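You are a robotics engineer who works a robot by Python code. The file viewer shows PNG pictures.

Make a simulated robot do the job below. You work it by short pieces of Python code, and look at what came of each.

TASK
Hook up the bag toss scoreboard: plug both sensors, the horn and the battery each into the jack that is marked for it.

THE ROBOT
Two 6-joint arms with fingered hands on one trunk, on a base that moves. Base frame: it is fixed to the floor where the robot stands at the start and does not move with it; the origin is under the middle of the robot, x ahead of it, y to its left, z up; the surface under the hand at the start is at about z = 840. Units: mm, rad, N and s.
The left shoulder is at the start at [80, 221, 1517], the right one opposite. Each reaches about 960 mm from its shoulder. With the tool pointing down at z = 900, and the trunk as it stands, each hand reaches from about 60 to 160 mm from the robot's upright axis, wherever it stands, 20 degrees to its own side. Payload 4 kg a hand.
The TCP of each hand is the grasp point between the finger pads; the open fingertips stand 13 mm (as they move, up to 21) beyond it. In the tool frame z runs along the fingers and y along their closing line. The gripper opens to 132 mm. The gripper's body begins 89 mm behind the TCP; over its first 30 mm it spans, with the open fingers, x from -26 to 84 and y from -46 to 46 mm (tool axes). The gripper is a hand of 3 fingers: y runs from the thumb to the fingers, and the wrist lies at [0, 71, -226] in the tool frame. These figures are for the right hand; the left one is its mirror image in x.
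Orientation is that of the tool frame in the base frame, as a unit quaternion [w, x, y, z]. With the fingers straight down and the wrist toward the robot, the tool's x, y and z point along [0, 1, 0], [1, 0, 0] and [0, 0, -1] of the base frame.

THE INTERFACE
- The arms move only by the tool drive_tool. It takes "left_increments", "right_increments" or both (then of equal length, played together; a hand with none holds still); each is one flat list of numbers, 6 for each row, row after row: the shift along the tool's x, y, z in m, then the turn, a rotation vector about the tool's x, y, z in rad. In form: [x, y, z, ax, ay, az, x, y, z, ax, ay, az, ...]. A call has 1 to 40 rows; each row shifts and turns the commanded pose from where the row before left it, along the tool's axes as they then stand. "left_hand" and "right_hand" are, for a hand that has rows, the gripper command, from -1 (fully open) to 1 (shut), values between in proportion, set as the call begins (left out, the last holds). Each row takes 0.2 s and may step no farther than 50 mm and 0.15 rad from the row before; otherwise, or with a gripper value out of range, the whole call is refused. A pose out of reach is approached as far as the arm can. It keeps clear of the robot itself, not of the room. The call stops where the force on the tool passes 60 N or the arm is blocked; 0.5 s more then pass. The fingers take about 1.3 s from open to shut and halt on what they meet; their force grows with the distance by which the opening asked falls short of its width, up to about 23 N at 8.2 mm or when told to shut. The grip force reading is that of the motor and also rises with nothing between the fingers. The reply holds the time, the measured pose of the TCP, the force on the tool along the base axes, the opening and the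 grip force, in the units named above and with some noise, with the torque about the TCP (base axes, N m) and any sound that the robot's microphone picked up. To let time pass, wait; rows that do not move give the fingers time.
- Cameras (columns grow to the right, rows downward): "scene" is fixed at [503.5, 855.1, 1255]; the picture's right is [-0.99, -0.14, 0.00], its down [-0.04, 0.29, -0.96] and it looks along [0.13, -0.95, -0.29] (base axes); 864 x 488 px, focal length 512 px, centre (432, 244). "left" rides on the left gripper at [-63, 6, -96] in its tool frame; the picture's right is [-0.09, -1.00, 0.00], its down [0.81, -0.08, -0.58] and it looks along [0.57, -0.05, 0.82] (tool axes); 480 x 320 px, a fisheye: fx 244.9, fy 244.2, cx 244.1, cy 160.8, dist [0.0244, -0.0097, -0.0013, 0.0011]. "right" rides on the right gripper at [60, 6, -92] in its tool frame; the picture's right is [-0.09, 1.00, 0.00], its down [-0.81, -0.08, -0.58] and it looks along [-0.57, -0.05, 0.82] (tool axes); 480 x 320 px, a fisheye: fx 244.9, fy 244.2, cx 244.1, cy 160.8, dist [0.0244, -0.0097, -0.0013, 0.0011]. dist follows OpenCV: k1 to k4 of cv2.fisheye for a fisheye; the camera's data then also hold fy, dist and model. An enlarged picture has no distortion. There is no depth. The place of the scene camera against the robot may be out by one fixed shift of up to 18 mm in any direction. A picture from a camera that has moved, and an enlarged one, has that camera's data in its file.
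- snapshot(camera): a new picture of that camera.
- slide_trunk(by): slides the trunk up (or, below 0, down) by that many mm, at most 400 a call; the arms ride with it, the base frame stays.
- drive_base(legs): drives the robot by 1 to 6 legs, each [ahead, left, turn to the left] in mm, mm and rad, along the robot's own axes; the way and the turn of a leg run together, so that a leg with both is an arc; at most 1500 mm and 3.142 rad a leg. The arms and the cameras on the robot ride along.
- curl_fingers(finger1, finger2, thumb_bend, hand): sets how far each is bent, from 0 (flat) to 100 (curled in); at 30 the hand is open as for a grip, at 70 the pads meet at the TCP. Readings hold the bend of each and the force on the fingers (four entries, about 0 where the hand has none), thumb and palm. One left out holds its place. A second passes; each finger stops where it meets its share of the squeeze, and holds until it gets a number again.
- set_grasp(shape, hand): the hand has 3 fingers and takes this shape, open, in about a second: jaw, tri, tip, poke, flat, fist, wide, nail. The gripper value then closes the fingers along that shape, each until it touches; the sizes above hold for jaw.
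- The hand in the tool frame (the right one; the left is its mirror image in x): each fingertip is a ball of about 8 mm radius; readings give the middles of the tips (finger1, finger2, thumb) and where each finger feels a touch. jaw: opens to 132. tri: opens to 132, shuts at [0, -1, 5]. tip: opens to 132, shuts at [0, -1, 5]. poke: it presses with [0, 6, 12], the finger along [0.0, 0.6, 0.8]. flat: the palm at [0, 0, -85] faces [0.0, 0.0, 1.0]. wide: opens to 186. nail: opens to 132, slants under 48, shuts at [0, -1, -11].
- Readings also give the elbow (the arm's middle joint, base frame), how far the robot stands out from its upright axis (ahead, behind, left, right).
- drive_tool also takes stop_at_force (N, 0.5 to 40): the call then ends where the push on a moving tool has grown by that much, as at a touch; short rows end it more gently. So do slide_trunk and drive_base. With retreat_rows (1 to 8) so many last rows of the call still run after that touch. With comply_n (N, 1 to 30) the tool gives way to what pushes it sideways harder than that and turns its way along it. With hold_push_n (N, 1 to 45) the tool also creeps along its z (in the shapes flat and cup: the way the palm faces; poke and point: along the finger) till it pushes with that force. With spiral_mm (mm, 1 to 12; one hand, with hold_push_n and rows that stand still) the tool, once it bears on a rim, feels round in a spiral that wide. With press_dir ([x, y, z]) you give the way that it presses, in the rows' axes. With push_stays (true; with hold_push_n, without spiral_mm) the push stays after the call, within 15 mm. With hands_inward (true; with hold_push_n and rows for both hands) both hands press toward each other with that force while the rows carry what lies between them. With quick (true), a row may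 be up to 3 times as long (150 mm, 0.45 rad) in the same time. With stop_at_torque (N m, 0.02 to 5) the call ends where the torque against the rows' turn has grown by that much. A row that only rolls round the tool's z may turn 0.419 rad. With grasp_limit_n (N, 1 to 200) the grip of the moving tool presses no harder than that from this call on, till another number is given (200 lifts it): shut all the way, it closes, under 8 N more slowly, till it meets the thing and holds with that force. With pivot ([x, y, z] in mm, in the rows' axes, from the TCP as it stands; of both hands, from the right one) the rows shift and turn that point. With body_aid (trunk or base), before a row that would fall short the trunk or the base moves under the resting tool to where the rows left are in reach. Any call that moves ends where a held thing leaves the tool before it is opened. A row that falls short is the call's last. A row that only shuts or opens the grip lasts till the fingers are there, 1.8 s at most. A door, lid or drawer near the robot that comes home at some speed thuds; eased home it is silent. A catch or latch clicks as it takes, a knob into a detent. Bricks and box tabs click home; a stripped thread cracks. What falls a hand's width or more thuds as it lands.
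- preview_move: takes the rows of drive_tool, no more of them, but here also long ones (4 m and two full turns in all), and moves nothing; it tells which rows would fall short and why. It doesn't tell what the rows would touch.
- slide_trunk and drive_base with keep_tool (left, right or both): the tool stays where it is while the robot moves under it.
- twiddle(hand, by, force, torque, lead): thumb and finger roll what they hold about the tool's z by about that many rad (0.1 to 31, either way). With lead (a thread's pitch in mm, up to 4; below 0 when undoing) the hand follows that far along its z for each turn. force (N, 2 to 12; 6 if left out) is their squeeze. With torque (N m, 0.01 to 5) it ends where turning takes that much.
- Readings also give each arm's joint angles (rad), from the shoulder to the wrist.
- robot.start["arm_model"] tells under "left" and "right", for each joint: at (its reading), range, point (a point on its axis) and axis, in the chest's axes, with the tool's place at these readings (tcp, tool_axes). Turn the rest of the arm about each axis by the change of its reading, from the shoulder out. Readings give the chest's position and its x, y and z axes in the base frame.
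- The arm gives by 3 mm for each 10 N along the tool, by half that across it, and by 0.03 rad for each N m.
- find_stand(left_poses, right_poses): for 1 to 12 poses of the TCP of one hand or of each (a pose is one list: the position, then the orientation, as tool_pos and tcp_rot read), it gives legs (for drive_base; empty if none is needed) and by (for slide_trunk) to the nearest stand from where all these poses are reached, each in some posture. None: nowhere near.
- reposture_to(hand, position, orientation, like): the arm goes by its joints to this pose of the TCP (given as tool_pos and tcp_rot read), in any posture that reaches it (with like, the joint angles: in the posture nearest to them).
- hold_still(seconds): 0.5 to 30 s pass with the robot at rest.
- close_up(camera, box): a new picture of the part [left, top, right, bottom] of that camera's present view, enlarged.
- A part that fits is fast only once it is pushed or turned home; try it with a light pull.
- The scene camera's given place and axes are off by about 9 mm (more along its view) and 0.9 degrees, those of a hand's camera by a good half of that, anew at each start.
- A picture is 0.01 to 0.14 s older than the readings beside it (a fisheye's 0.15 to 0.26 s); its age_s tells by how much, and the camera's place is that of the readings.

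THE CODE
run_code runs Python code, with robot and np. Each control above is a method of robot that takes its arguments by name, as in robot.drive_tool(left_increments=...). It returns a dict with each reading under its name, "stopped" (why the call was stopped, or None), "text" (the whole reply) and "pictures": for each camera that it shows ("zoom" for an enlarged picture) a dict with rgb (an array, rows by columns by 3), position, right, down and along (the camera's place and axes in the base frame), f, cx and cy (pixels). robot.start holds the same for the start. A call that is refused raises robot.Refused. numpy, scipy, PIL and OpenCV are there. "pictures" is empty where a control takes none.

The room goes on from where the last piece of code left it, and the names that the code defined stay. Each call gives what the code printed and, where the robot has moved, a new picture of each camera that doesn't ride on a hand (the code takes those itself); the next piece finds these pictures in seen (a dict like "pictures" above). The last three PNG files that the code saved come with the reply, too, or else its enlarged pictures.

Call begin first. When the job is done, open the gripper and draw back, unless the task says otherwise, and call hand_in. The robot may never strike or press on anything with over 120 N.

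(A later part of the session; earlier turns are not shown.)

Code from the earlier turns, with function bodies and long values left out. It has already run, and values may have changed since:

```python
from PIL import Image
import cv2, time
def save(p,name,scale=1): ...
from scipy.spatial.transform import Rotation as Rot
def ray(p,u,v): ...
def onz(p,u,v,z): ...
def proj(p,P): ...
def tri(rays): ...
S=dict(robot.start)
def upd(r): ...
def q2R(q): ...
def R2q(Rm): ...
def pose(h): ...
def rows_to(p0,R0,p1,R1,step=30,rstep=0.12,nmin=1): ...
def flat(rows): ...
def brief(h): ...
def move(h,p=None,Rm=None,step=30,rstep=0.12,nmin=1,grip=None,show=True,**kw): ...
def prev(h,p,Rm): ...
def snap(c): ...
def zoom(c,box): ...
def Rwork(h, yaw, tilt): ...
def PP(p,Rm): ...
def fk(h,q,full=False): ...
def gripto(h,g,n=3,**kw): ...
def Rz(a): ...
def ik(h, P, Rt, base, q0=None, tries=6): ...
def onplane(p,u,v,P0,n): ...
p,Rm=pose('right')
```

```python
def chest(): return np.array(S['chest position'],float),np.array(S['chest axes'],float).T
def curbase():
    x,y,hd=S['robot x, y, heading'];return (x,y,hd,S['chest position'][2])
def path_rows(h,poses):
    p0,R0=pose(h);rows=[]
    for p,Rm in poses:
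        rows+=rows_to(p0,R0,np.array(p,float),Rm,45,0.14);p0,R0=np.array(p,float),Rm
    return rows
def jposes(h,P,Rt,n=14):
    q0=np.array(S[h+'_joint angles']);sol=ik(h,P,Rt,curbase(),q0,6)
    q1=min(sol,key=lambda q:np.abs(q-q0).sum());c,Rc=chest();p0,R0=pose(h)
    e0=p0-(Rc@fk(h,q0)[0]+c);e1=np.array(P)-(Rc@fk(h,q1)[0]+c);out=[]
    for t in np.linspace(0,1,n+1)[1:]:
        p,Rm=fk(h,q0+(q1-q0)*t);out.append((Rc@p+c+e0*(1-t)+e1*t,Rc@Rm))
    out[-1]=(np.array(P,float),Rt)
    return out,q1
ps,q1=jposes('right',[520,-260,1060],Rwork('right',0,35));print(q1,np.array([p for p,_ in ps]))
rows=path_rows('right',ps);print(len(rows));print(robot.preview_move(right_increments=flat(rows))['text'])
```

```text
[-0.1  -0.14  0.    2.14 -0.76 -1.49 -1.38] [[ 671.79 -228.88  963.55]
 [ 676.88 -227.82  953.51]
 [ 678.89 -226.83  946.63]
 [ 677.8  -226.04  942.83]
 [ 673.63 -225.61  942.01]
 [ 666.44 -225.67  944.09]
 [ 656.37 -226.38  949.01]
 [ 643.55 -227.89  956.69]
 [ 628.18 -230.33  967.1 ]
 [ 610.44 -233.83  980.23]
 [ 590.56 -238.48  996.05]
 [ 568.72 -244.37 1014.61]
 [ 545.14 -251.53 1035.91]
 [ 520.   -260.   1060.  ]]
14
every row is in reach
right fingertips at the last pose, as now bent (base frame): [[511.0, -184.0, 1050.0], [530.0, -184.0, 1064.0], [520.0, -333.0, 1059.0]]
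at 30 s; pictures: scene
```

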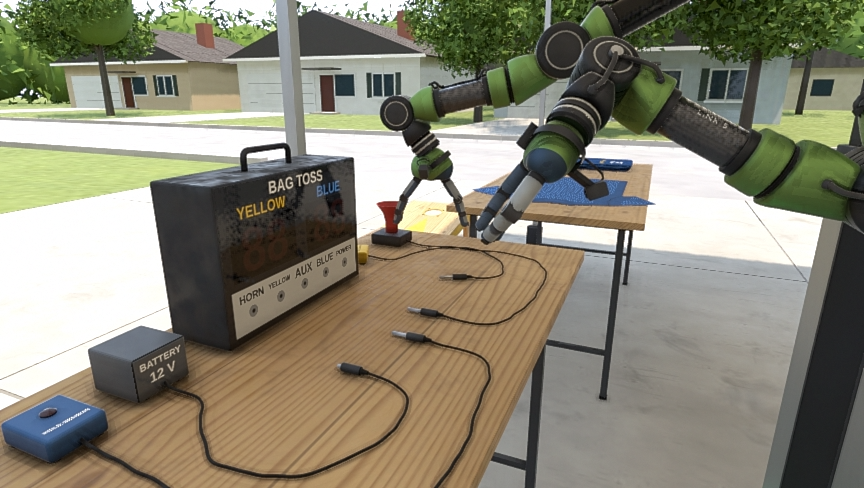

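```python
def notes():
    keys=('out of reach','short','heard','sound','click','thud','touch','stopp','bump','slip','left the','blocked')
    for ln in S['text'].split('\n'):
        if not any(ln.startswith(k) for k in('time_s','left_','right_','trunk travel','robot x','stands out','chest ')) and 'joints allow' not in ln: print('   >>',ln)
_brief=brief
def brief(h):_brief(h);notes()
upd(robot.drive_tool(right_increments=flat(rows)));brief('right')
if np.linalg.norm(pose('right')[0]-[520,-260,1060])<10:
    upd(robot.drive_base(legs=[[130,10,0],[0,0,-0.27]]));brief('right');brief('left')
    upd(robot.slide_trunk(by=-100));brief('right');brief('left')
    print(curbase(),S['stands out'])
    r2=snap('right');l2=snap('left');save(r2,'r.png',2);save(l2,'l.png',2)
```

```text
right t 34.2 pos [ 514.6 -257.3 1061.6] x [-0.82 -0.   -0.57] z [ 0.57 -0.   -0.82] F [-0.2, -1.0, -0.5] w 131.8 gf 0.0 stop None
right t 37.0 pos [ 559.4 -375.1 1061. ] x [-0.79  0.21 -0.57] z [ 0.55 -0.15 -0.82] F [0.5, 0.0, 0.8] w 131.8 gf 0.1 stop None
left t 37.0 pos [ 694.3   94.1 1079.8] x [ 0.79 -0.22  0.58] z [ 0.56 -0.15 -0.82] F [0.4, -1.3, 0.2] w 16.3 gf 0.1 stop None
right t 39.0 pos [ 558.2 -374.4  962.5] x [-0.79  0.21 -0.57] z [ 0.55 -0.15 -0.82] F [-0.8, 0.5, 0.3] w 131.8 gf 0.1 stop None
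left t 39.0 pos [694.4  94.3 979.7] x [ 0.79 -0.22  0.58] z [ 0.56 -0.15 -0.82] F [0.0, -0.8, 0.1] w 16.3 gf 0.0 stop None
(132.6, 13.4, -0.266, 1417.7) [545.0, 290.0, 305.0, 344.0]
at 39 s; pictures: scene, r.png, l.png
```

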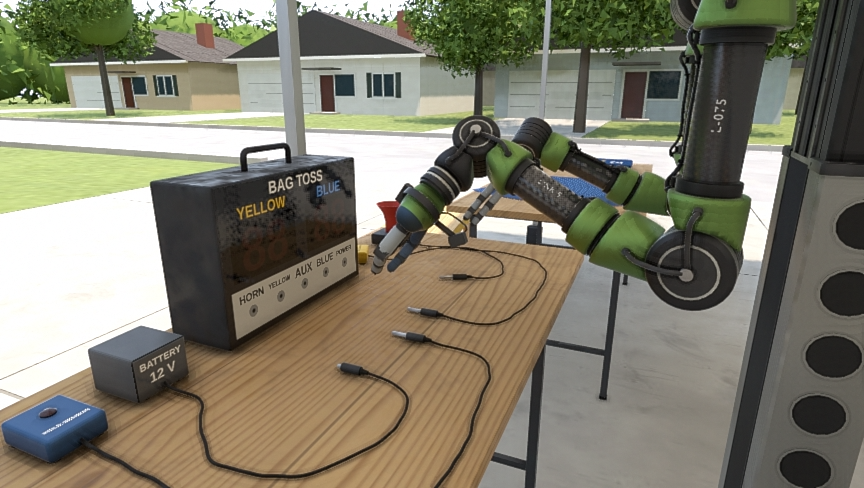

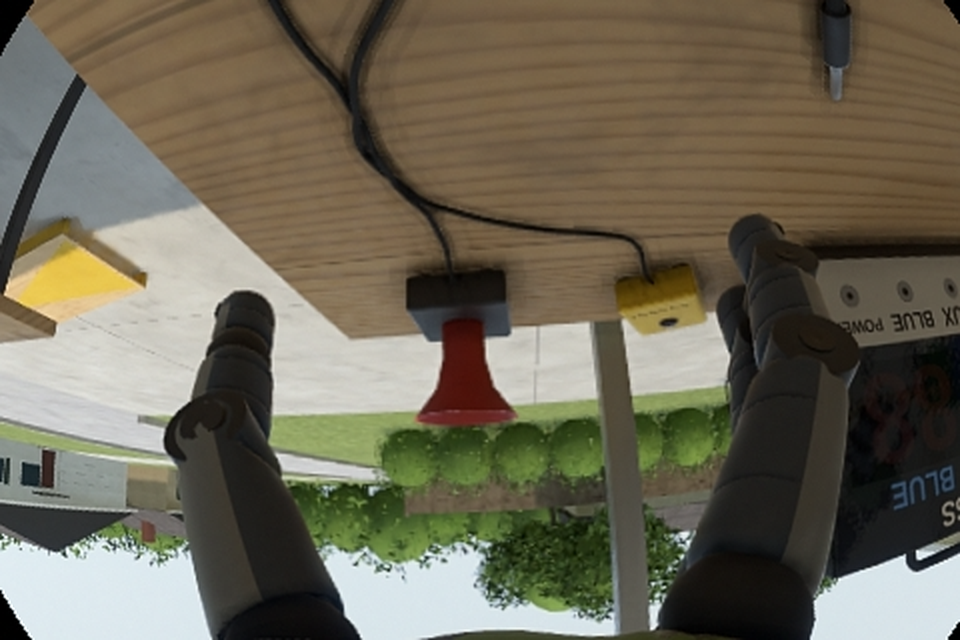

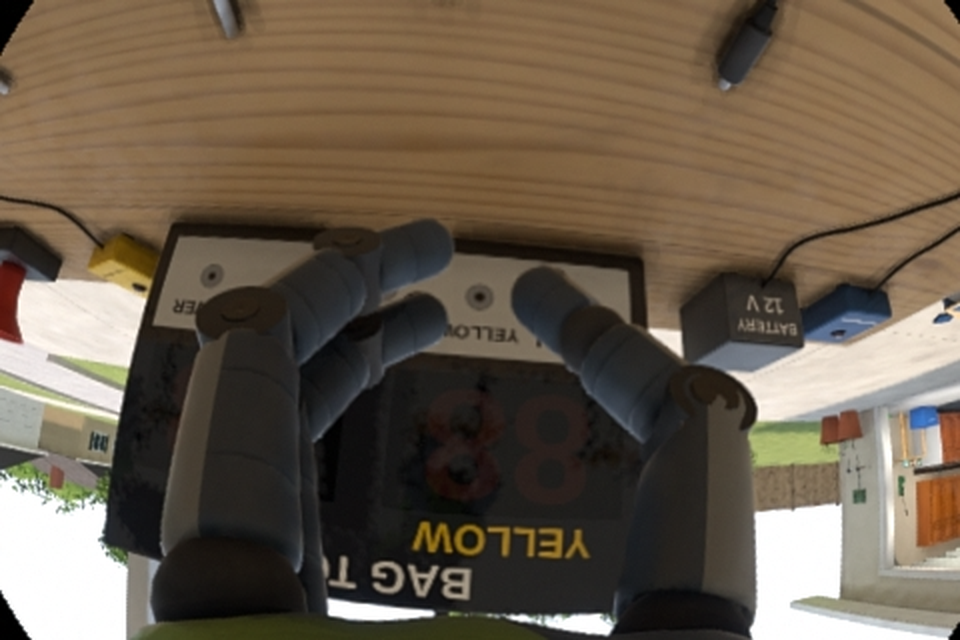

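```python
move('right',[660,-395,900],Rwork('right',-10,13))
r3=snap('right');save(np.nan if False else r3,'r.png',2)
a=zoom('right',[130,0,330,200]);save(a,'a.png',2)
```

```text
right t 40.6 pos [ 662.1 -396.3  901.1] x [-0.96  0.16 -0.23] z [ 0.22 -0.04 -0.97] F [0.5, -0.1, 0.5] w 131.8 gf 0.1 stop None
at 41 s; pictures: scene, r.png, a.png
```

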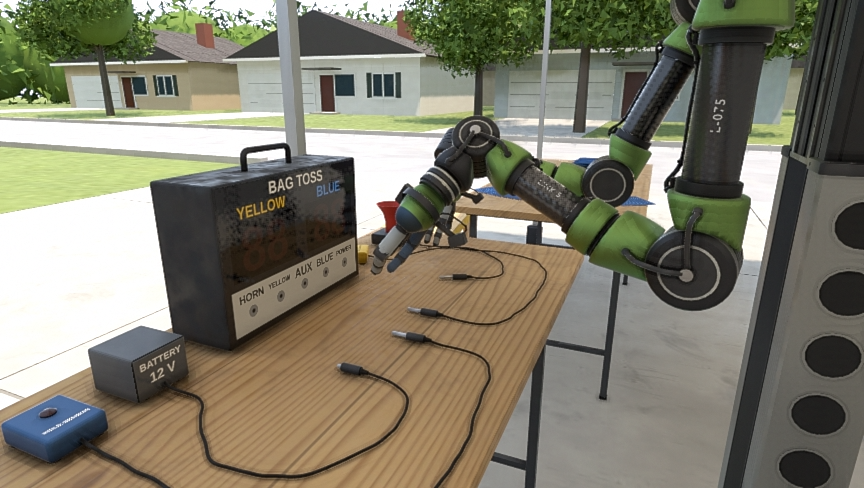

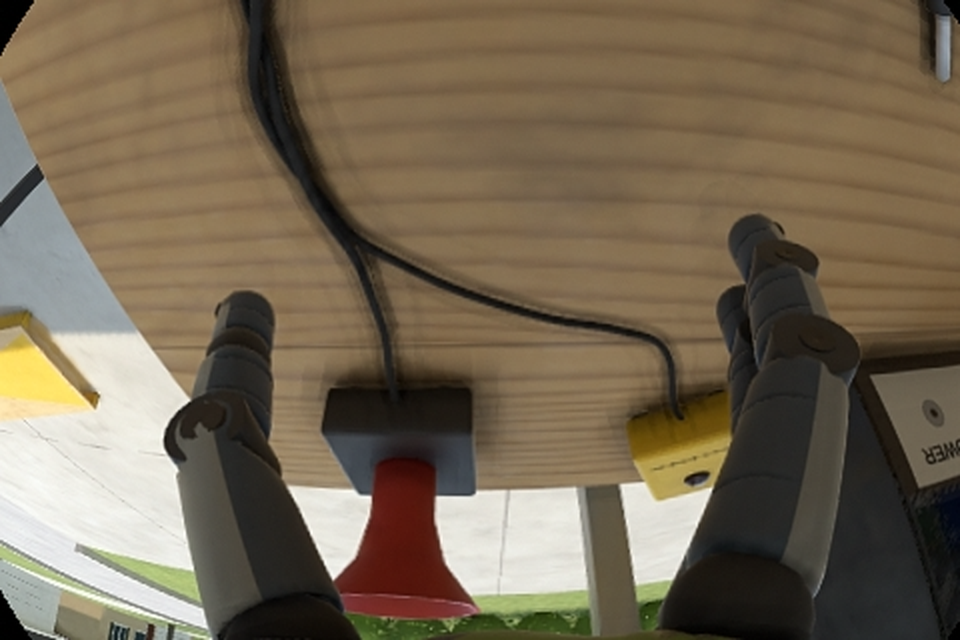

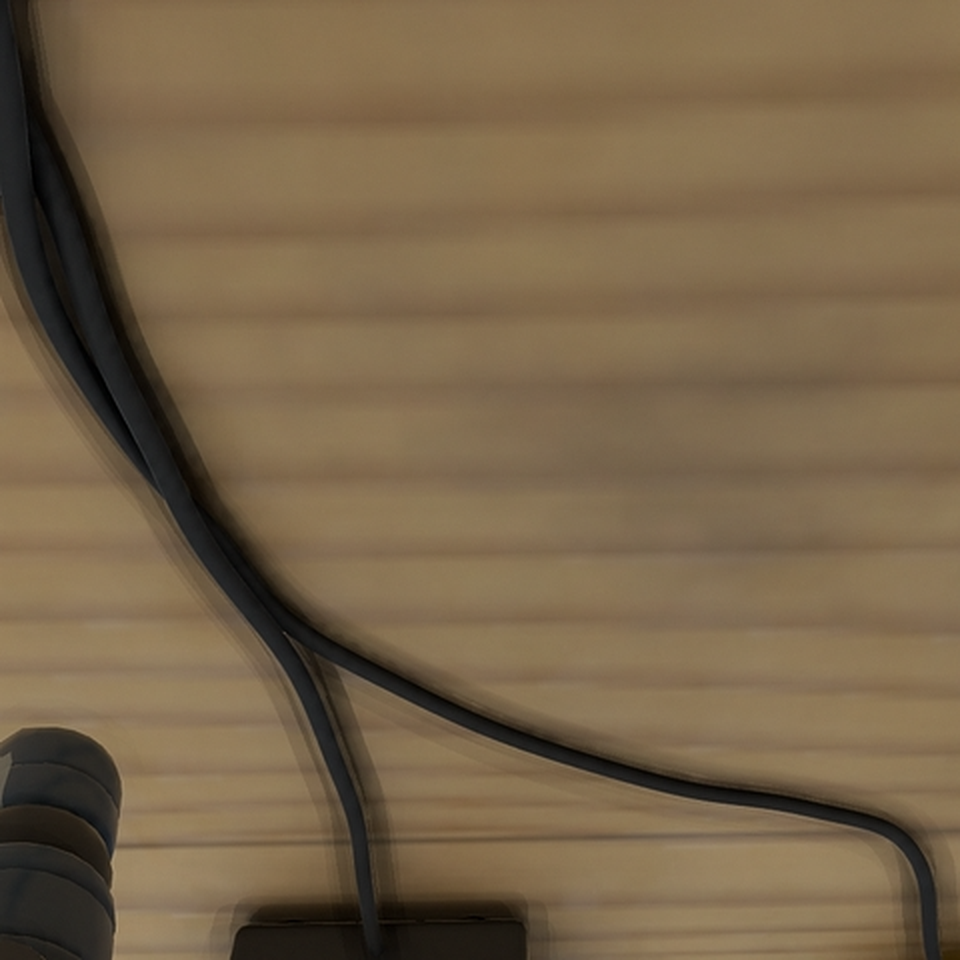

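```python
move('right',[590,-425,900],Rwork('right',-10,8))
r4=snap('right');save(r4,'r.png',2)
a=zoom('right',[130,0,330,200]);g=np.clip((a['rgb']/255.)**0.55*280,0,255).astype(np.uint8);Image.fromarray(g).resize((960,960),Image.LANCZOS).save('a.png')
```

```text
right t 42.5 pos [ 589.6 -423.6  900.7] x [-0.97  0.18 -0.14] z [ 0.14 -0.03 -0.99] F [-0.9, 0.2, 0.1] w 131.8 gf 0.0 stop None
at 42 s; pictures: scene, r.png, a.png
```

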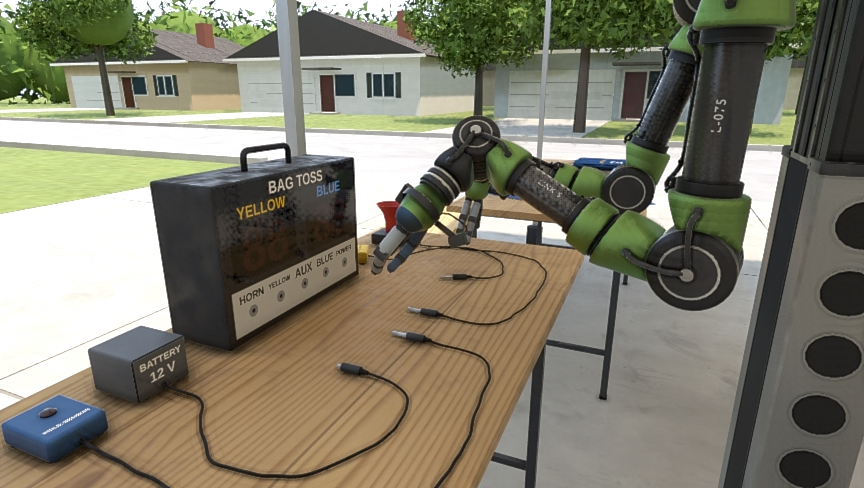

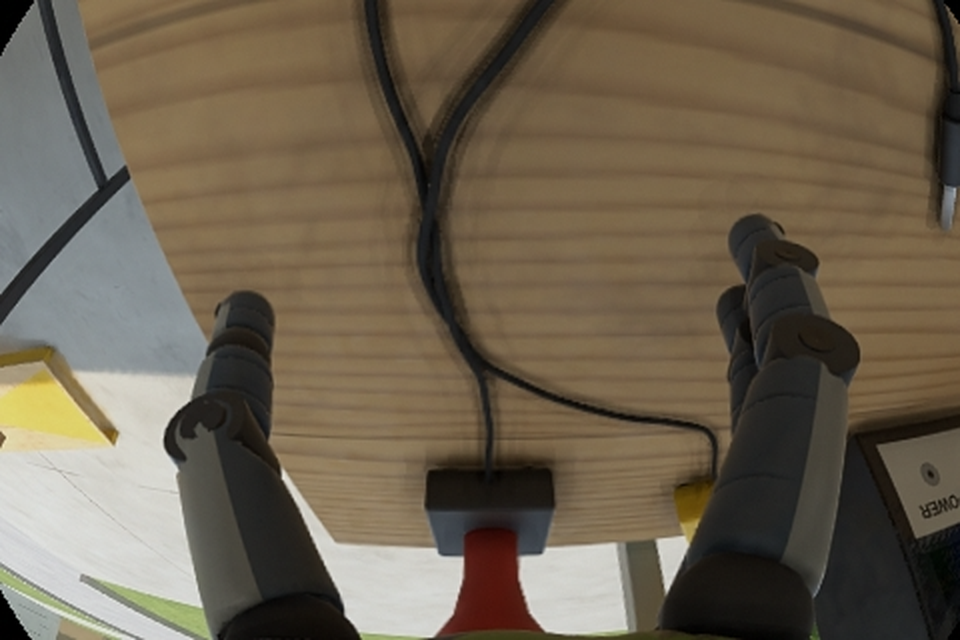

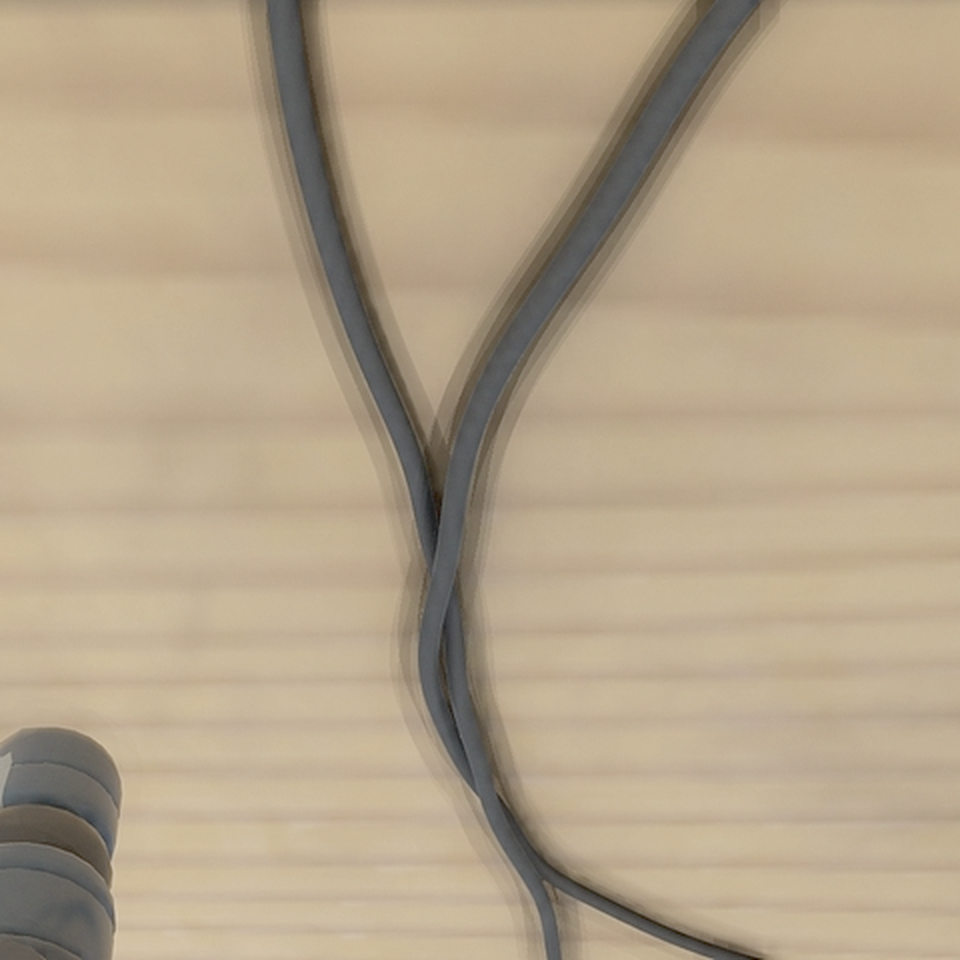

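```python
def projN(p,P):
    q=np.asarray(P,float)-p['position'];x,y,z=q@p['right'],q@p['down'],q@p['along']
    if p.get('model')=='fisheye':
        r=np.hypot(x,y)+1e-9;th=np.arctan2(r,z);k=p['dist'];td=th*(1+k[0]*th**2+k[1]*th**4+k[2]*th**6+k[3]*th**8)
        return p['cx']+p['f']*td*x/r,p['cy']+p['fy']*td*y/r
    return p['cx']+p['f']*x/z,p['cy']+p.get('fy',p['f'])*y/z
def zoomat(c,P,half,ref=None):
    ref=ref or snap(c);u,v=proj(ref,P);H,W=ref['rgb'].shape[:2]
    hx=half*(W/H if c=='scene' else 1)
    u=np.clip(u,hx,W-hx);v=np.clip(v,half,H-half)
    z=zoom(c,[u-hx,v-half,u+hx,v+half]);z['tp']=pose(c) if c!='scene' else None;z['cam']=c;return z
def gam(a,g=.65):return np.clip((a/255.)**g*265,0,255).astype(np.uint8)
def ortho(p,C,e1,e2,w,h,s=10,grid=10):
    # picture of the plane through C: e1 to the right, e2 up; s px per mm
    a=(np.arange(w*s)-w*s/2)/s;b=-(np.arange(h*s)-h*s/2)/s;A,B=np.meshgrid(a,b)
    P=np.array(C,float)+A[...,None]*np.array(e1,float)+B[...,None]*np.array(e2,float)
    u,v=projN(p,P);im=gam(cv2.remap(np.asarray(p['rgb']),(u-.5).astype(np.float32),(v-.5).astype(np.float32),cv2.INTER_CUBIC)).copy()
    if grid:
        ov=im.copy()
        for k in range(-(w//2//grid)*grid,w//2+1,grid):
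            x=int(w*s/2+k*s);cv2.line(ov,(x,0),(x,h*s),(255,0,0) if k==0 else (0,255,255),1);cv2.putText(im,str(k),(x+2,12),0,.4,(255,255,255),1)
        for k in range(-(h//2//grid)*grid,h//2+1,grid):
            y=int(h*s/2-k*s);cv2.line(ov,(0,y),(w*s,y),(255,0,0) if k==0 else (0,255,255),1);cv2.putText(im,str(k),(2,y-2),0,.4,(255,255,255),1)
        im=cv2.addWeighted(im,.65,ov,.35,0)
    return im
def sv(a,n='a.png'):Image.fromarray(a).save(n)
def settle(h,p,Rm,tol=.7,n=3,**kw):
    r=move(h,p,Rm,show=False,**kw)
    for i in range(n):
        if r['stopped']:break
        upd(robot.hold_still(seconds=.5))
        p0,R0=pose(h)
        if np.linalg.norm(p0-p)<tol and Rot.from_matrix(R0.T@Rm).magnitude()<.006:break
        r=move(h,p,Rm,show=False)
    brief(h)
EX,EY,EZ=np.eye(3)
VD=[]
for P in[[590,-225,890],[650,-215,890],[620,-260,890]]:
    settle('right',P,Rwork('right',10,13));VD.append(zoomat('right',[610,-220,847],70))
sv(np.vstack([ortho(v,[610,-220,847],EX,EY,110,50,8) for v in VD]))
sv(np.hstack([gam(v['rgb']) for v in VD]),'b.png')
print({k:v for k,v in VD[0].items() if k!='rgb'})
```

```text
right t 47.5 pos [ 590.2 -224.3  891. ] x [-0.96 -0.17 -0.23] z [ 0.23  0.04 -0.97] F [0.8, -0.2, 0.5] w 131.8 gf 0.0 stop None
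right t 52.1 pos [ 649.7 -215.7  891.1] x [-0.96 -0.17 -0.23] z [ 0.22  0.04 -0.97] F [0.2, 0.7, 0.1] w 131.8 gf 0.1 stop None
right t 54.6 pos [ 619.9 -260.   890.5] x [-0.96 -0.17 -0.22] z [ 0.22  0.04 -0.97] F [-0.7, 0.0, 0.0] w 131.8 gf 0.0 stop None
{'position': array([ 510.7, -233.6,  965.4]), 'right': array([-0.08,  1.  ,  0.02]), 'down': array([0.66, 0.04, 0.75]), 'along': array([ 0.74,  0.07, -0.66]), 'f': 768.7, 'cx': 222.0, 'cy': 363.2, 'age_s': 0.186, 'tp': (array([ 590.2, -224.3,  891. ]), array([[-0.96, -0.17,  0.23],
       [-0.17,  0.98,  0.04],
       [-0.23, -0.  , -0.97]])), 'cam': 'right'}
at 55 s; pictures: scene, a.png, b.png
```

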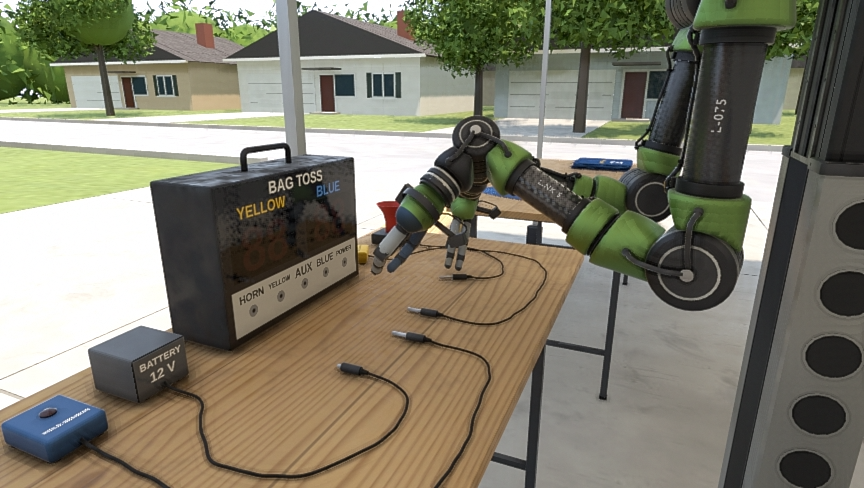

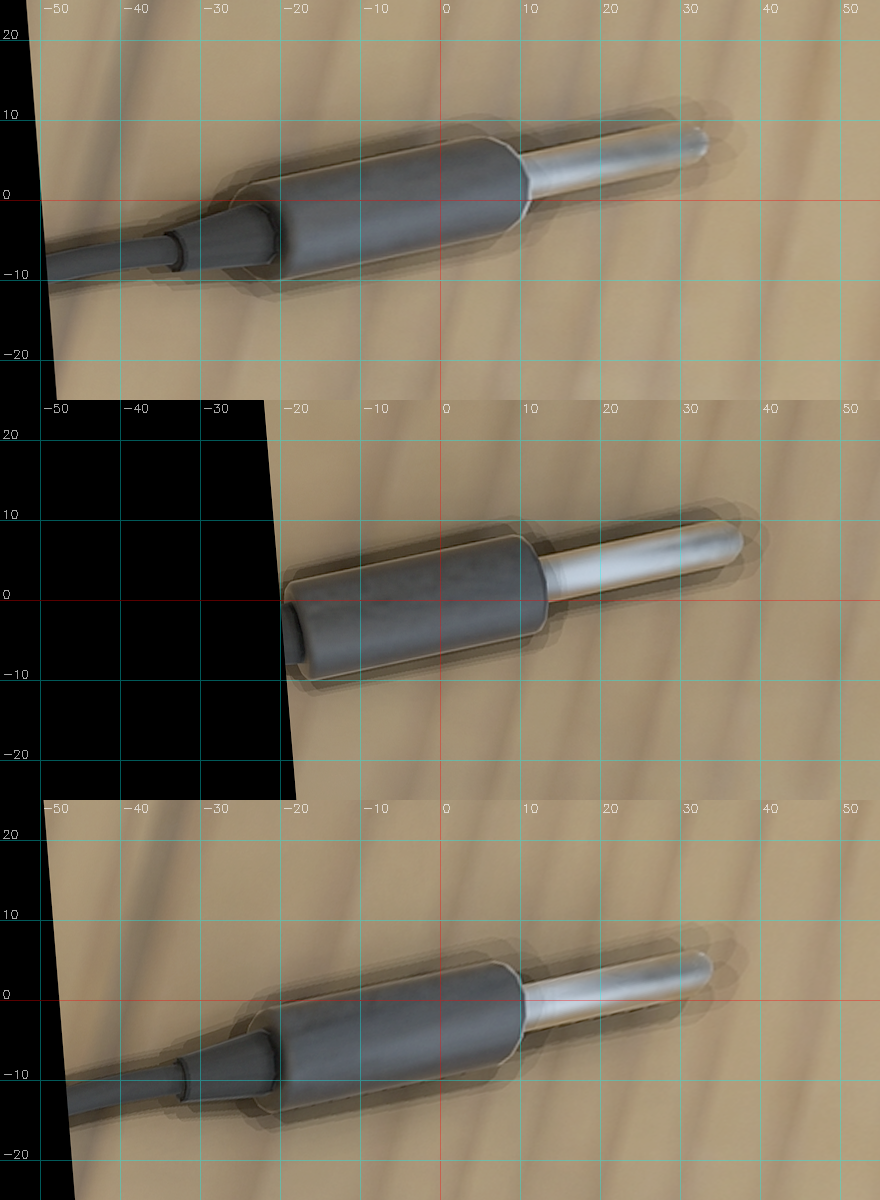

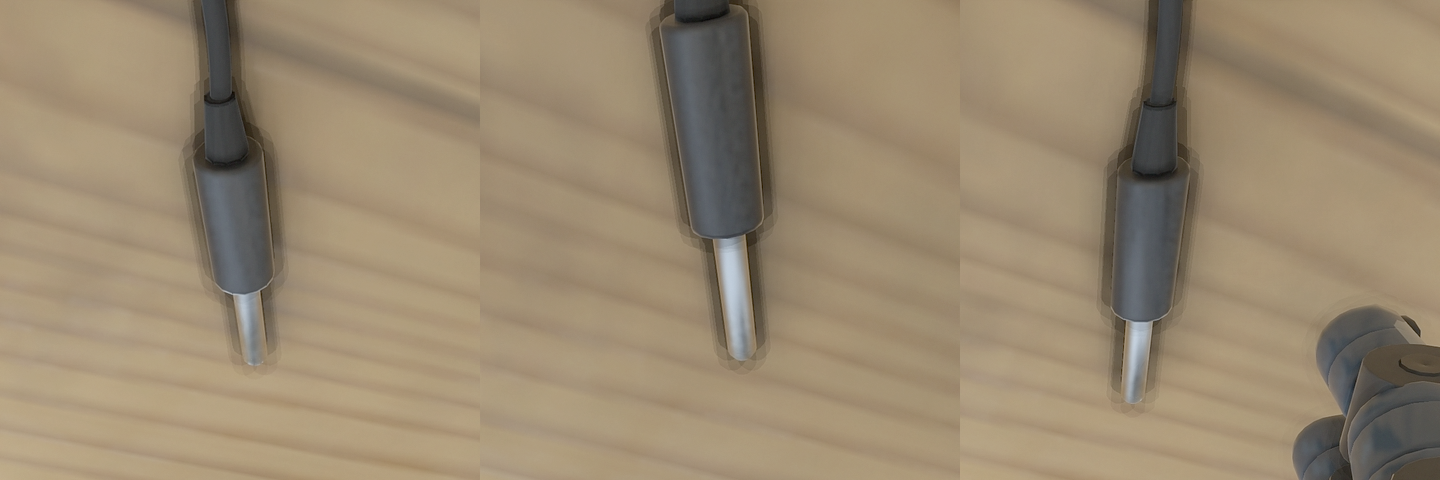

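```python
def gw(w):return 1-w/66.
def tips(h):
    p,Rm=pose(h);return np.array([p+Rm@np.array(t) for t in S[h+'_fingertips']])
move('right',[660,-290,865],Rwork('right',10,13),grip=gw(32),nmin=8)
r=move('right',[660,-290,825],Rwork('right',10,13),step=1.5,stop_at_force=2.5)
upd(robot.hold_still(seconds=1));print(S['text']);print(tips('right'))
a=zoomat('scene',pose('right')[0],30);sv(gam(a['rgb']))
r5=snap('right');save(r5,'r.png',2)
```

```text
right t 56.8 pos [ 659.4 -290.3  862.7] x [-0.96 -0.17 -0.23] z [ 0.22  0.04 -0.97] F [-0.2, 0.8, -0.1] w 31.4 gf 0.0 stop None
right t 58.7 pos [ 661.1 -291.9  858.5] x [-0.96 -0.17 -0.23] z [ 0.22  0.04 -0.97] F [0.2, -0.2, 0.0] w 31.5 gf 0.1 stop stopped in row 7 (right hand): the force on the tool changed by as much as was asked; the commanded pose now lies on the row's line, as far along as the tool got
   >> stopped in row 7 (right hand): the force on the tool changed by as much as was asked; the commanded pose now lies on the row's line, as far along as the tool got
time_s: 59.7
left_tool_pos: [694.5, 93.9, 979.7]
left_tcp_rot: [0.041, 0.945, -0.127, 0.3]
left_force: [-0.1, 0.7, 1.2]
left_mean force: [0.24, -0.26, -0.05]
left_ft_torque: [0.01, -0.04, 0.01]
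left_gripper_width: 16.3
left_grip_force: 0.1
left_shape: jaw
left_bend: [65.0, 65.0, 65.0]
left_finger forces: [0.0, 0.0, 0.1, 0.0, 0.0, 0.1]
left_fingertips: [[-11.9, 15.7, 5.5], [12.4, 15.6, 5.3], [0.3, -17.6, 4.4]]
left_joint angles: [-0.195, -0.119, 0.0, 2.169, -0.801, -1.588, -1.354]
left_elbow: [259.6, 207.5, 1042.1]
right_tool_pos: [661.0, -291.8, 858.5]
right_tcp_rot: [0.113, -0.087, 0.99, 0.009]
right_force: [0.2, 0.3, 0.0]
right_mean force: [-0.05, 0.1, 0.18]
right_ft_torque: [0.02, 0.01, 0.01]
right_gripper_width: 31.5
right_grip_force: 0.1
right_shape: jaw
right_bend: [60.0, 60.0, 60.0]
right_finger forces: [0.3, 0.0, 0.0, 0.0, 0.0, 0.1]
right_fingertips: [[11.4, 23.3, 4.7], [-12.2, 24.4, 4.6], [-0.1, -24.2, 4.3]]
right_touch: [[15.7, 23.3, 14.8], -, -]
right_joint angles: [-0.255, 0.176, 0.0, 1.574, -0.653, -1.414, -1.682]
right_elbow: [254.2, -227.7, 1053.8]
trunk travel left (down, up): [-670.0, 170.0]
robot x, y, heading: [132.6, 13.4, -0.266]
stands out: [621.0, 290.0, 305.0, 308.0]
chest position: [133.5, 8.6, 1416.6]
chest axes: [[0.9641, -0.2655, -0.0019], [0.2655, 0.9641, -0.0002], [0.0019, -0.0003, 1.0]]
[[ 647.05 -270.62  851.31]
 [ 669.47 -265.53  856.72]
 [ 666.27 -315.45  854.38]]
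at 60 s; pictures: scene, a.png, r.png
```

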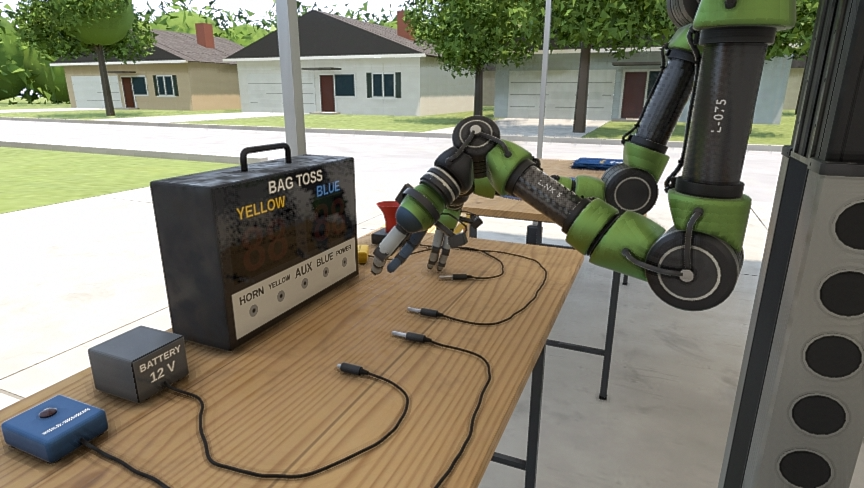

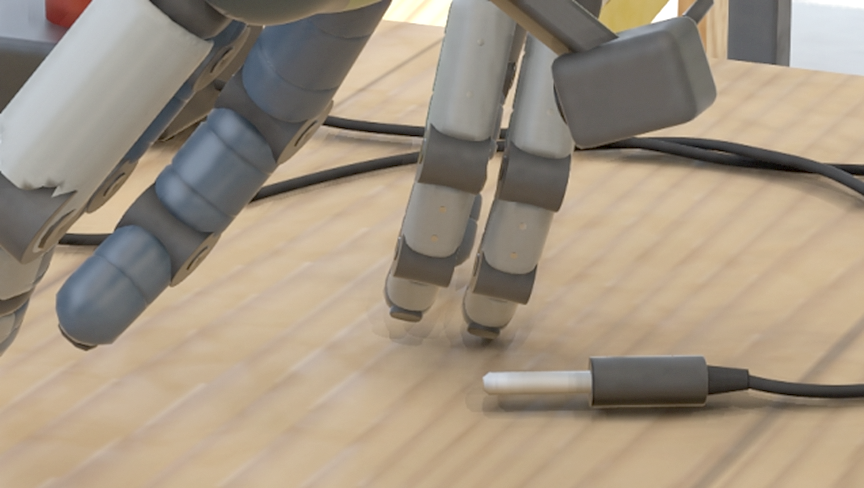

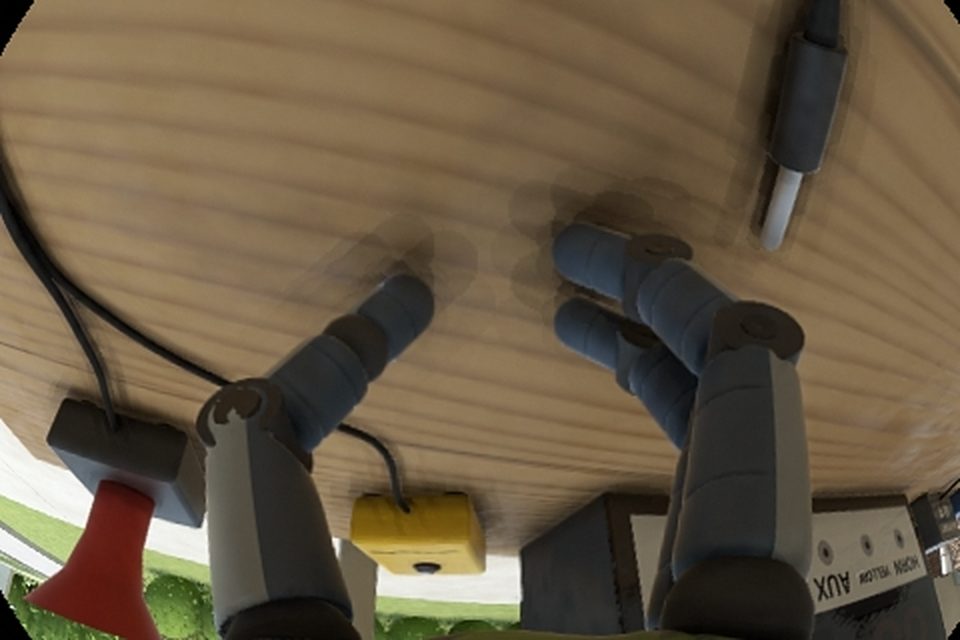

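```python
TZ=840.5
move('right',[640,-290,920],Rwork('right',10,13))
def jmove(h,P,Rt,n=None,zmin=865,**kw):
    ps,q1=jposes(h,P,Rt,n or 12);zz=min(p[2] for p,_ in ps)
    rows=path_rows(h,ps);t=robot.preview_move(**{h+'_increments':flat(rows)})['text']
    if 'every row' not in t or zz<zmin: print('NO',zz,t);return None
    r=upd(robot.drive_tool(**{h+'_increments':flat(rows)},**kw));brief(h);return r
jmove('left',[700,170,900],Rwork('left',8,0))
h1=zoomat('scene',[700,140,1020],125)
e=np.array([np.cos(np.radians(8)),np.sin(np.radians(8)),0])
p,Rm=pose('left')
sv(np.hstack([ortho(h1,p+[0,0,130]+Rm[:,1]*d,-e,EZ,200,330,3,grid=20) for d in(0,71)]))
```

```text
right t 60.8 pos [ 639.6 -289.8  917.8] x [-0.96 -0.17 -0.23] z [ 0.22  0.04 -0.97] F [0.2, 0.0, 0.2] w 31.5 gf 0.1 stop None
Traceback (most recent call last):
  File "code16", line 9, in <module>
    jmove('left',[700,170,900],Rwork('left',8,0))
    ~~~~~^^^^^^^^^^^^^^^^^^^^^^^^^^^^^^^^^^^^^^^^
  File "code16", line 5, in jmove
    ps,q1=jposes(h,P,Rt,n or 12);zz=min(p[2] for p,_ in ps)
          ~~~~~~^^^^^^^^^^^^^^^^
  File "code10", line 12, in jposes
    q1=min(sol,key=lambda q:np.abs(q-q0).sum());c,Rc=chest();p0,R0=pose(h)
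ValueError: min() iterable argument is empty
at 61 s; pictures: scene
```

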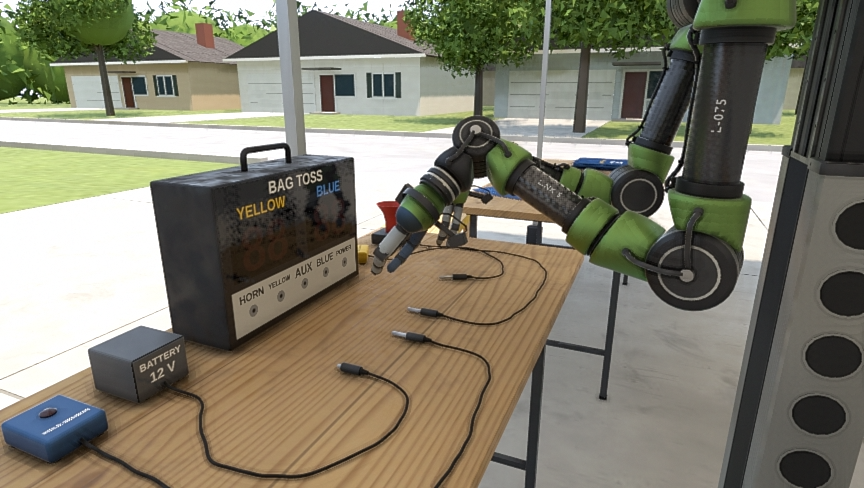

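```python
jmove('left',[720,230,910],Rwork('left',8,18))
h1=zoomat('scene',[680,200,1030],135)
p,Rm=pose('left')
print(proj(h1,p),[proj(h1,t) for t in tips('left')])
sv(np.hstack([ortho(h1,p-Rm[:,2]*130+Rm[:,1]*d,-Rm[:,0],-Rm[:,2],200,330,3,grid=20) for d in(0,71)]))
```

```text
left t 64.3 pos [720.7 232.2 909.8] x [0.94 0.14 0.31] z [ 0.3   0.05 -0.95] F [-0.7, 0.5, 0.4] w 16.3 gf 0.0 stop None
[376.28 400.95] [array([392.23, 401.53]), array([362.7 , 393.01]), array([370.58, 416.84])]
at 64 s; pictures: scene, a.png
```

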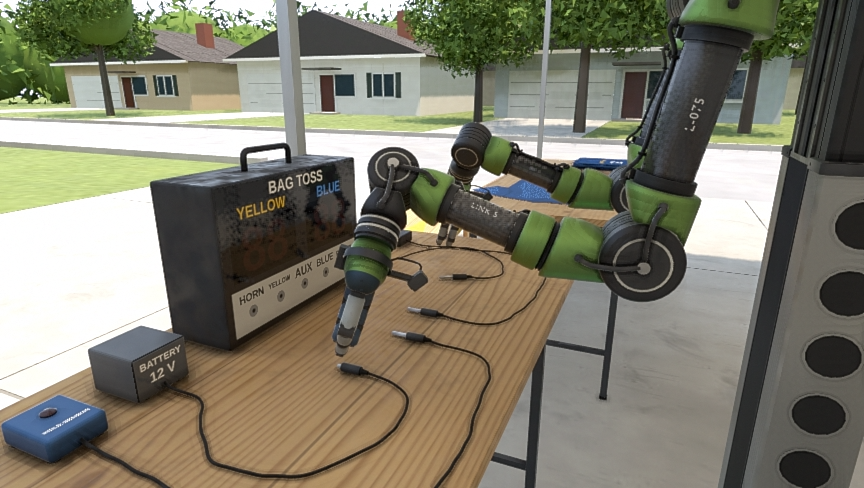

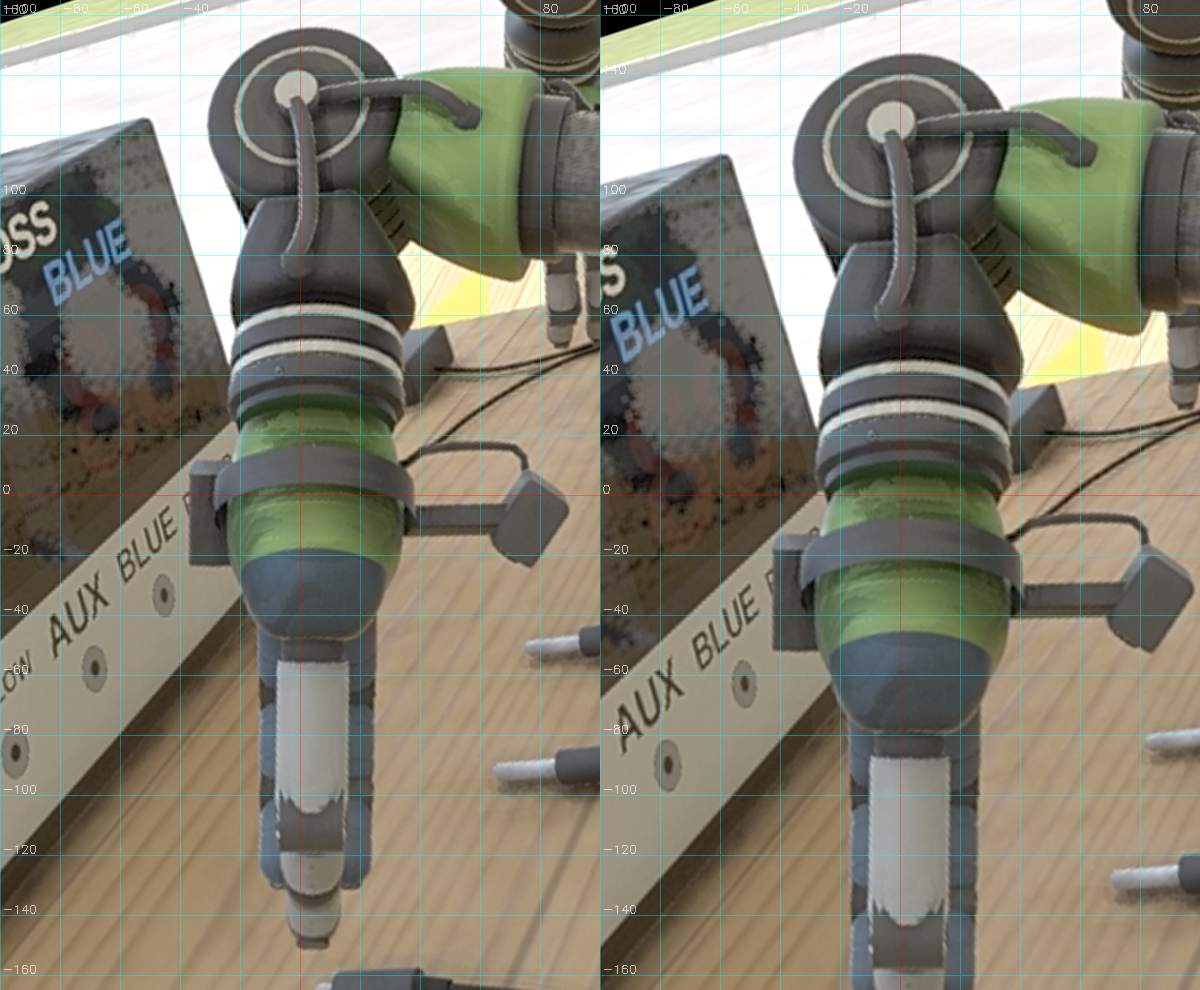

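```python
def Rw(h,yaw,tilt,roll=0):
    a=np.radians(yaw);d=np.array([np.cos(a),np.sin(a),0])
    return Rot.from_rotvec(d*np.radians(roll)).as_matrix()@Rwork(h,yaw,tilt)
qs=[-0.3,0.4,0,1.3,-0.7,-1.6,-1.3]
def marg(h,P,Rt,base):
    s=ik(h,P,Rt,base,qs,1)
    if not s:return None
    return (round(s[0][3],2),round(2.007+s[0][5],2))
T=[('D',[602,-222,856],10,5),('Dup',[602,-222,910],10,5),('C',[640,-25,856],-11,5),('B',[648,80,856],-13,5),('A',[728,202,856],-15,5),('pow',[815,-155,892],-17,8),('yel',[840,50,892],-17,5),('yel2',[865,42,892],-17,20),('horn',[865,115,892],-17,5),('horn2',[885,108,892],-17,20)]
for base in[(180,200,-.27,1420),(220,260,-.27,1450),(220,260,-.27,1400),(200,220,-.1,1450),(240,300,-.27,1480)]:
    print(base,[(n,marg('right',P,Rw('right',y,t),base)) for n,P,y,t in T])
for base in[(130,13,-.27,1420),(130,-60,-.27,1460),(110,-150,-.27,1460)]:
    print('L',base,[(n,marg('left',P,Rw('left',y,t),base)) for n,P,y,t in T])
```

```text
(180, 200, -0.27, 1420) [('D', (np.float64(1.76), np.float64(0.62))), ('Dup', (np.float64(1.89), np.float64(0.49))), ('C', (np.float64(1.6), np.float64(0.11))), ('B', None), ('A', (np.float64(0.72), np.float64(0.12))), ('pow', (np.float64(0.91), np.float64(0.39))), ('yel', None), ('yel2', (np.float64(0.6), np.float64(0.42))), ('horn', None), ('horn2', None)]
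(220, 260, -0.27, 1450) [('D', (np.float64(1.72), np.float64(0.79))), ('Dup', (np.float64(1.86), np.float64(0.65))), ('C', (np.float64(1.67), np.float64(0.24))), ('B', (np.float64(1.57), np.float64(0.07))), ('A', (np.float64(1.05), np.float64(0.08))), ('pow', (np.float64(1.01), np.float64(0.46))), ('yel', (np.float64(0.77), np.float64(0.29))), ('yel2', (np.float64(0.93), np.float64(0.4))), ('horn', None), ('horn2', (np.float64(0.62), np.float64(0.43)))]
(220, 260, -0.27, 1400) [('D', (np.float64(1.85), np.float64(0.66))), ('Dup', (np.float64(1.97), np.float64(0.52))), ('C', (np.float64(1.8), np.float64(0.13))), ('B', None), ('A', None), ('pow', (np.float64(1.17), np.float64(0.35))), ('yel', (np.float64(0.96), np.float64(0.15))), ('yel2', (np.float64(1.1), np.float64(0.29))), ('horn', (np.float64(0.62), np.float64(0.22))), ('horn2', (np.float64(0.87), np.float64(0.29)))]
(200, 220, -0.1, 1450) [('D', (np.float64(1.81), np.float64(0.76))), ('Dup', (np.float64(1.95), np.float64(0.62))), ('C', (np.float64(1.71), np.float64(0.18))), ('B', (np.float64(1.59), np.float64(0.01))), ('A', (np.float64(1.05), np.float64(0.04))), ('pow', (np.float64(1.15), np.float64(0.39))), ('yel', (np.float64(0.87), np.float64(0.21))), ('yel2', (np.float64(1.0), np.float64(0.34))), ('horn', (np.float64(0.37), np.float64(0.35))), ('horn2', (np.float64(0.71), np.float64(0.36)))]
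(240, 300, -0.27, 1480) [('D', (np.float64(1.62), np.float64(0.92))), ('Dup', (np.float64(1.77), np.float64(0.78))), ('C', (np.float64(1.64), np.float64(0.37))), ('B', (np.float64(1.58), np.float64(0.18))), ('A', (np.float64(1.12), np.float64(0.13))), ('pow', (np.float64(0.97), np.float64(0.57))), ('yel', (np.float64(0.83), np.float64(0.34))), ('yel2', (np.float64(0.97), np.float64(0.47))), ('horn', (np.float64(0.44), np.float64(0.42))), ('horn2', (np.float64(0.74), np.float64(0.47)))]
L (130, 13, -0.27, 1420) [('D', None), ('Dup', None), ('C', (np.float64(1.57), np.float64(0.03))), ('B', (np.float64(1.75), np.float64(0.16))), ('A', (np.float64(1.64), np.float64(0.42))), ('pow', (np.float64(0.46), np.float64(0.43))), ('yel', (np.float64(1.12), np.float64(0.37))), ('yel2', (np.float64(1.24), np.float64(0.54))), ('horn', (np.float64(1.1), np.float64(0.45))), ('horn2', (np.float64(1.25), np.float64(0.62)))]
L (130, -60, -0.27, 1460) [('D', None), ('Dup', None), ('C', (np.float64(1.61), np.float64(0.18))), ('B', (np.float64(1.73), np.float64(0.36))), ('A', (np.float64(1.55), np.float64(0.61))), ('pow', (np.float64(0.76), np.float64(0.43))), ('yel', (np.float64(1.12), np.float64(0.5))), ('yel2', (np.float64(1.23), np.float64(0.69))), ('horn', (np.float64(1.05), np.float64(0.6))), ('horn2', (np.float64(1.2), np.float64(0.78)))]
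L (110, -150, -0.27, 1460) [('D', None), ('Dup', None), ('C', (np.float64(1.67), np.float64(0.32))), ('B', (np.float64(1.72), np.float64(0.52))), ('A', (np.float64(1.44), np.float64(0.75))), ('pow', (np.float64(0.97), np.float64(0.46))), ('yel', (np.float64(1.1), np.float64(0.61))), ('yel2', (np.float64(1.21), np.float64(0.81))), ('horn', (np.float64(0.96), np.float64(0.73))), ('horn2', (np.float64(1.12), np.float64(0.91)))]
at 64 s; pictures: none, as the robot has not moved
```

```python
c,Rc=chest();q0=np.array(S['left_joint angles']);q1=np.array([0.25,-0.1,0,2.45,-0.8,-0.9,-1.4])
ps=[]
for t in np.linspace(0,1,21)[1:]:
    p,Rm=fk('left',q0+(q1-q0)*t);ps.append((Rc@p+c+(pose('left')[0]-Rc@fk('left',q0)[0]-c),Rc@Rm))
print(np.array([p for p,_ in ps])[::2],ps[-1])
rows=path_rows('left',ps);t=robot.preview_move(left_increments=flat(rows))['text'];print(t,len(rows))
if 'every row' in t and min(p[2] for p,_ in ps)>900:
    upd(robot.drive_tool(left_increments=flat(rows)));brief('left')
    upd(robot.slide_trunk(by=55));brief('right')
    move('right',[560,-300,1000],Rw('right',-15,20))
```

```text
[[ 729.45  234.58  920.52]
 [ 745.58  238.91  944.23]
 [ 759.61  242.65  970.78]
 [ 771.2   245.75  999.95]
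 [ 780.06  248.17 1031.46]
 [ 785.93  249.86 1065.  ]
 [ 788.58  250.74 1100.22]
 [ 787.84  250.75 1136.73]
 [ 783.59  249.82 1174.14]
 [ 775.75  247.89 1212.01]] (array([ 770.48,  246.53, 1231.  ]), array([[ 0.16, -0.13,  0.98],
       [-0.32, -0.94, -0.08],
       [ 0.93, -0.3 , -0.19]]))
every row is in reach
left fingertips at the last pose, as now bent (base frame): [[770.0, 233.0, 1214.0], [773.0, 225.0, 1237.0], [775.0, 260.0, 1236.0]] 20
left t 68.8 pos [ 769.6  245.  1229.3] x [ 0.16 -0.32  0.93] z [ 0.98 -0.08 -0.19] F [0.4, -0.1, 0.5] w 16.3 gf 0.2 stop None
right t 70.0 pos [ 639.9 -290.1  971.4] x [-0.96 -0.17 -0.23] z [ 0.22  0.04 -0.97] F [0.6, -0.1, 0.5] w 31.5 gf 0.1 stop None
right t 71.3 pos [ 560.7 -299.2 1002.2] x [-0.91  0.25 -0.34] z [ 0.33 -0.08 -0.94] F [-0.6, 0.1, -0.2] w 31.5 gf 0.0 stop None
at 71 s; pictures: scene
```

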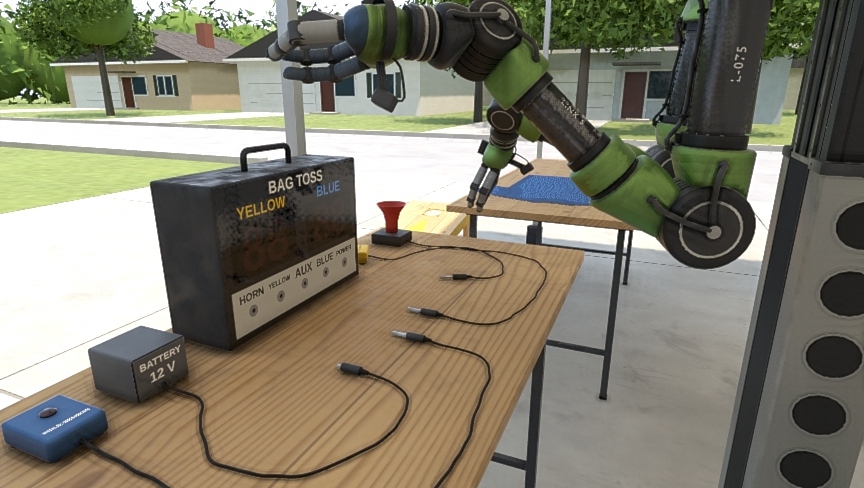

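```python
upd(robot.drive_base(legs=[[25,305,0]]));brief('right');print(curbase())
move('right',[740,-20,940],Rw('right',-17,25),grip=-1)
r6=snap('right');save(r6,'r.png',2)
```

```text
right t 73.6 pos [ 663.3  -18.7 1002.4] x [-0.91  0.25 -0.34] z [ 0.33 -0.08 -0.94] F [0.3, 0.5, -0.4] w 31.5 gf 0.0 stop None
(233.5, 293.1, -0.274, 1471.9)
right t 74.9 pos [741.4 -17.  941.7] x [-0.86  0.27 -0.42] z [ 0.41 -0.13 -0.91] F [0.1, 0.1, -0.1] w 131.8 gf 0.0 stop None
at 75 s; pictures: scene, r.png
```

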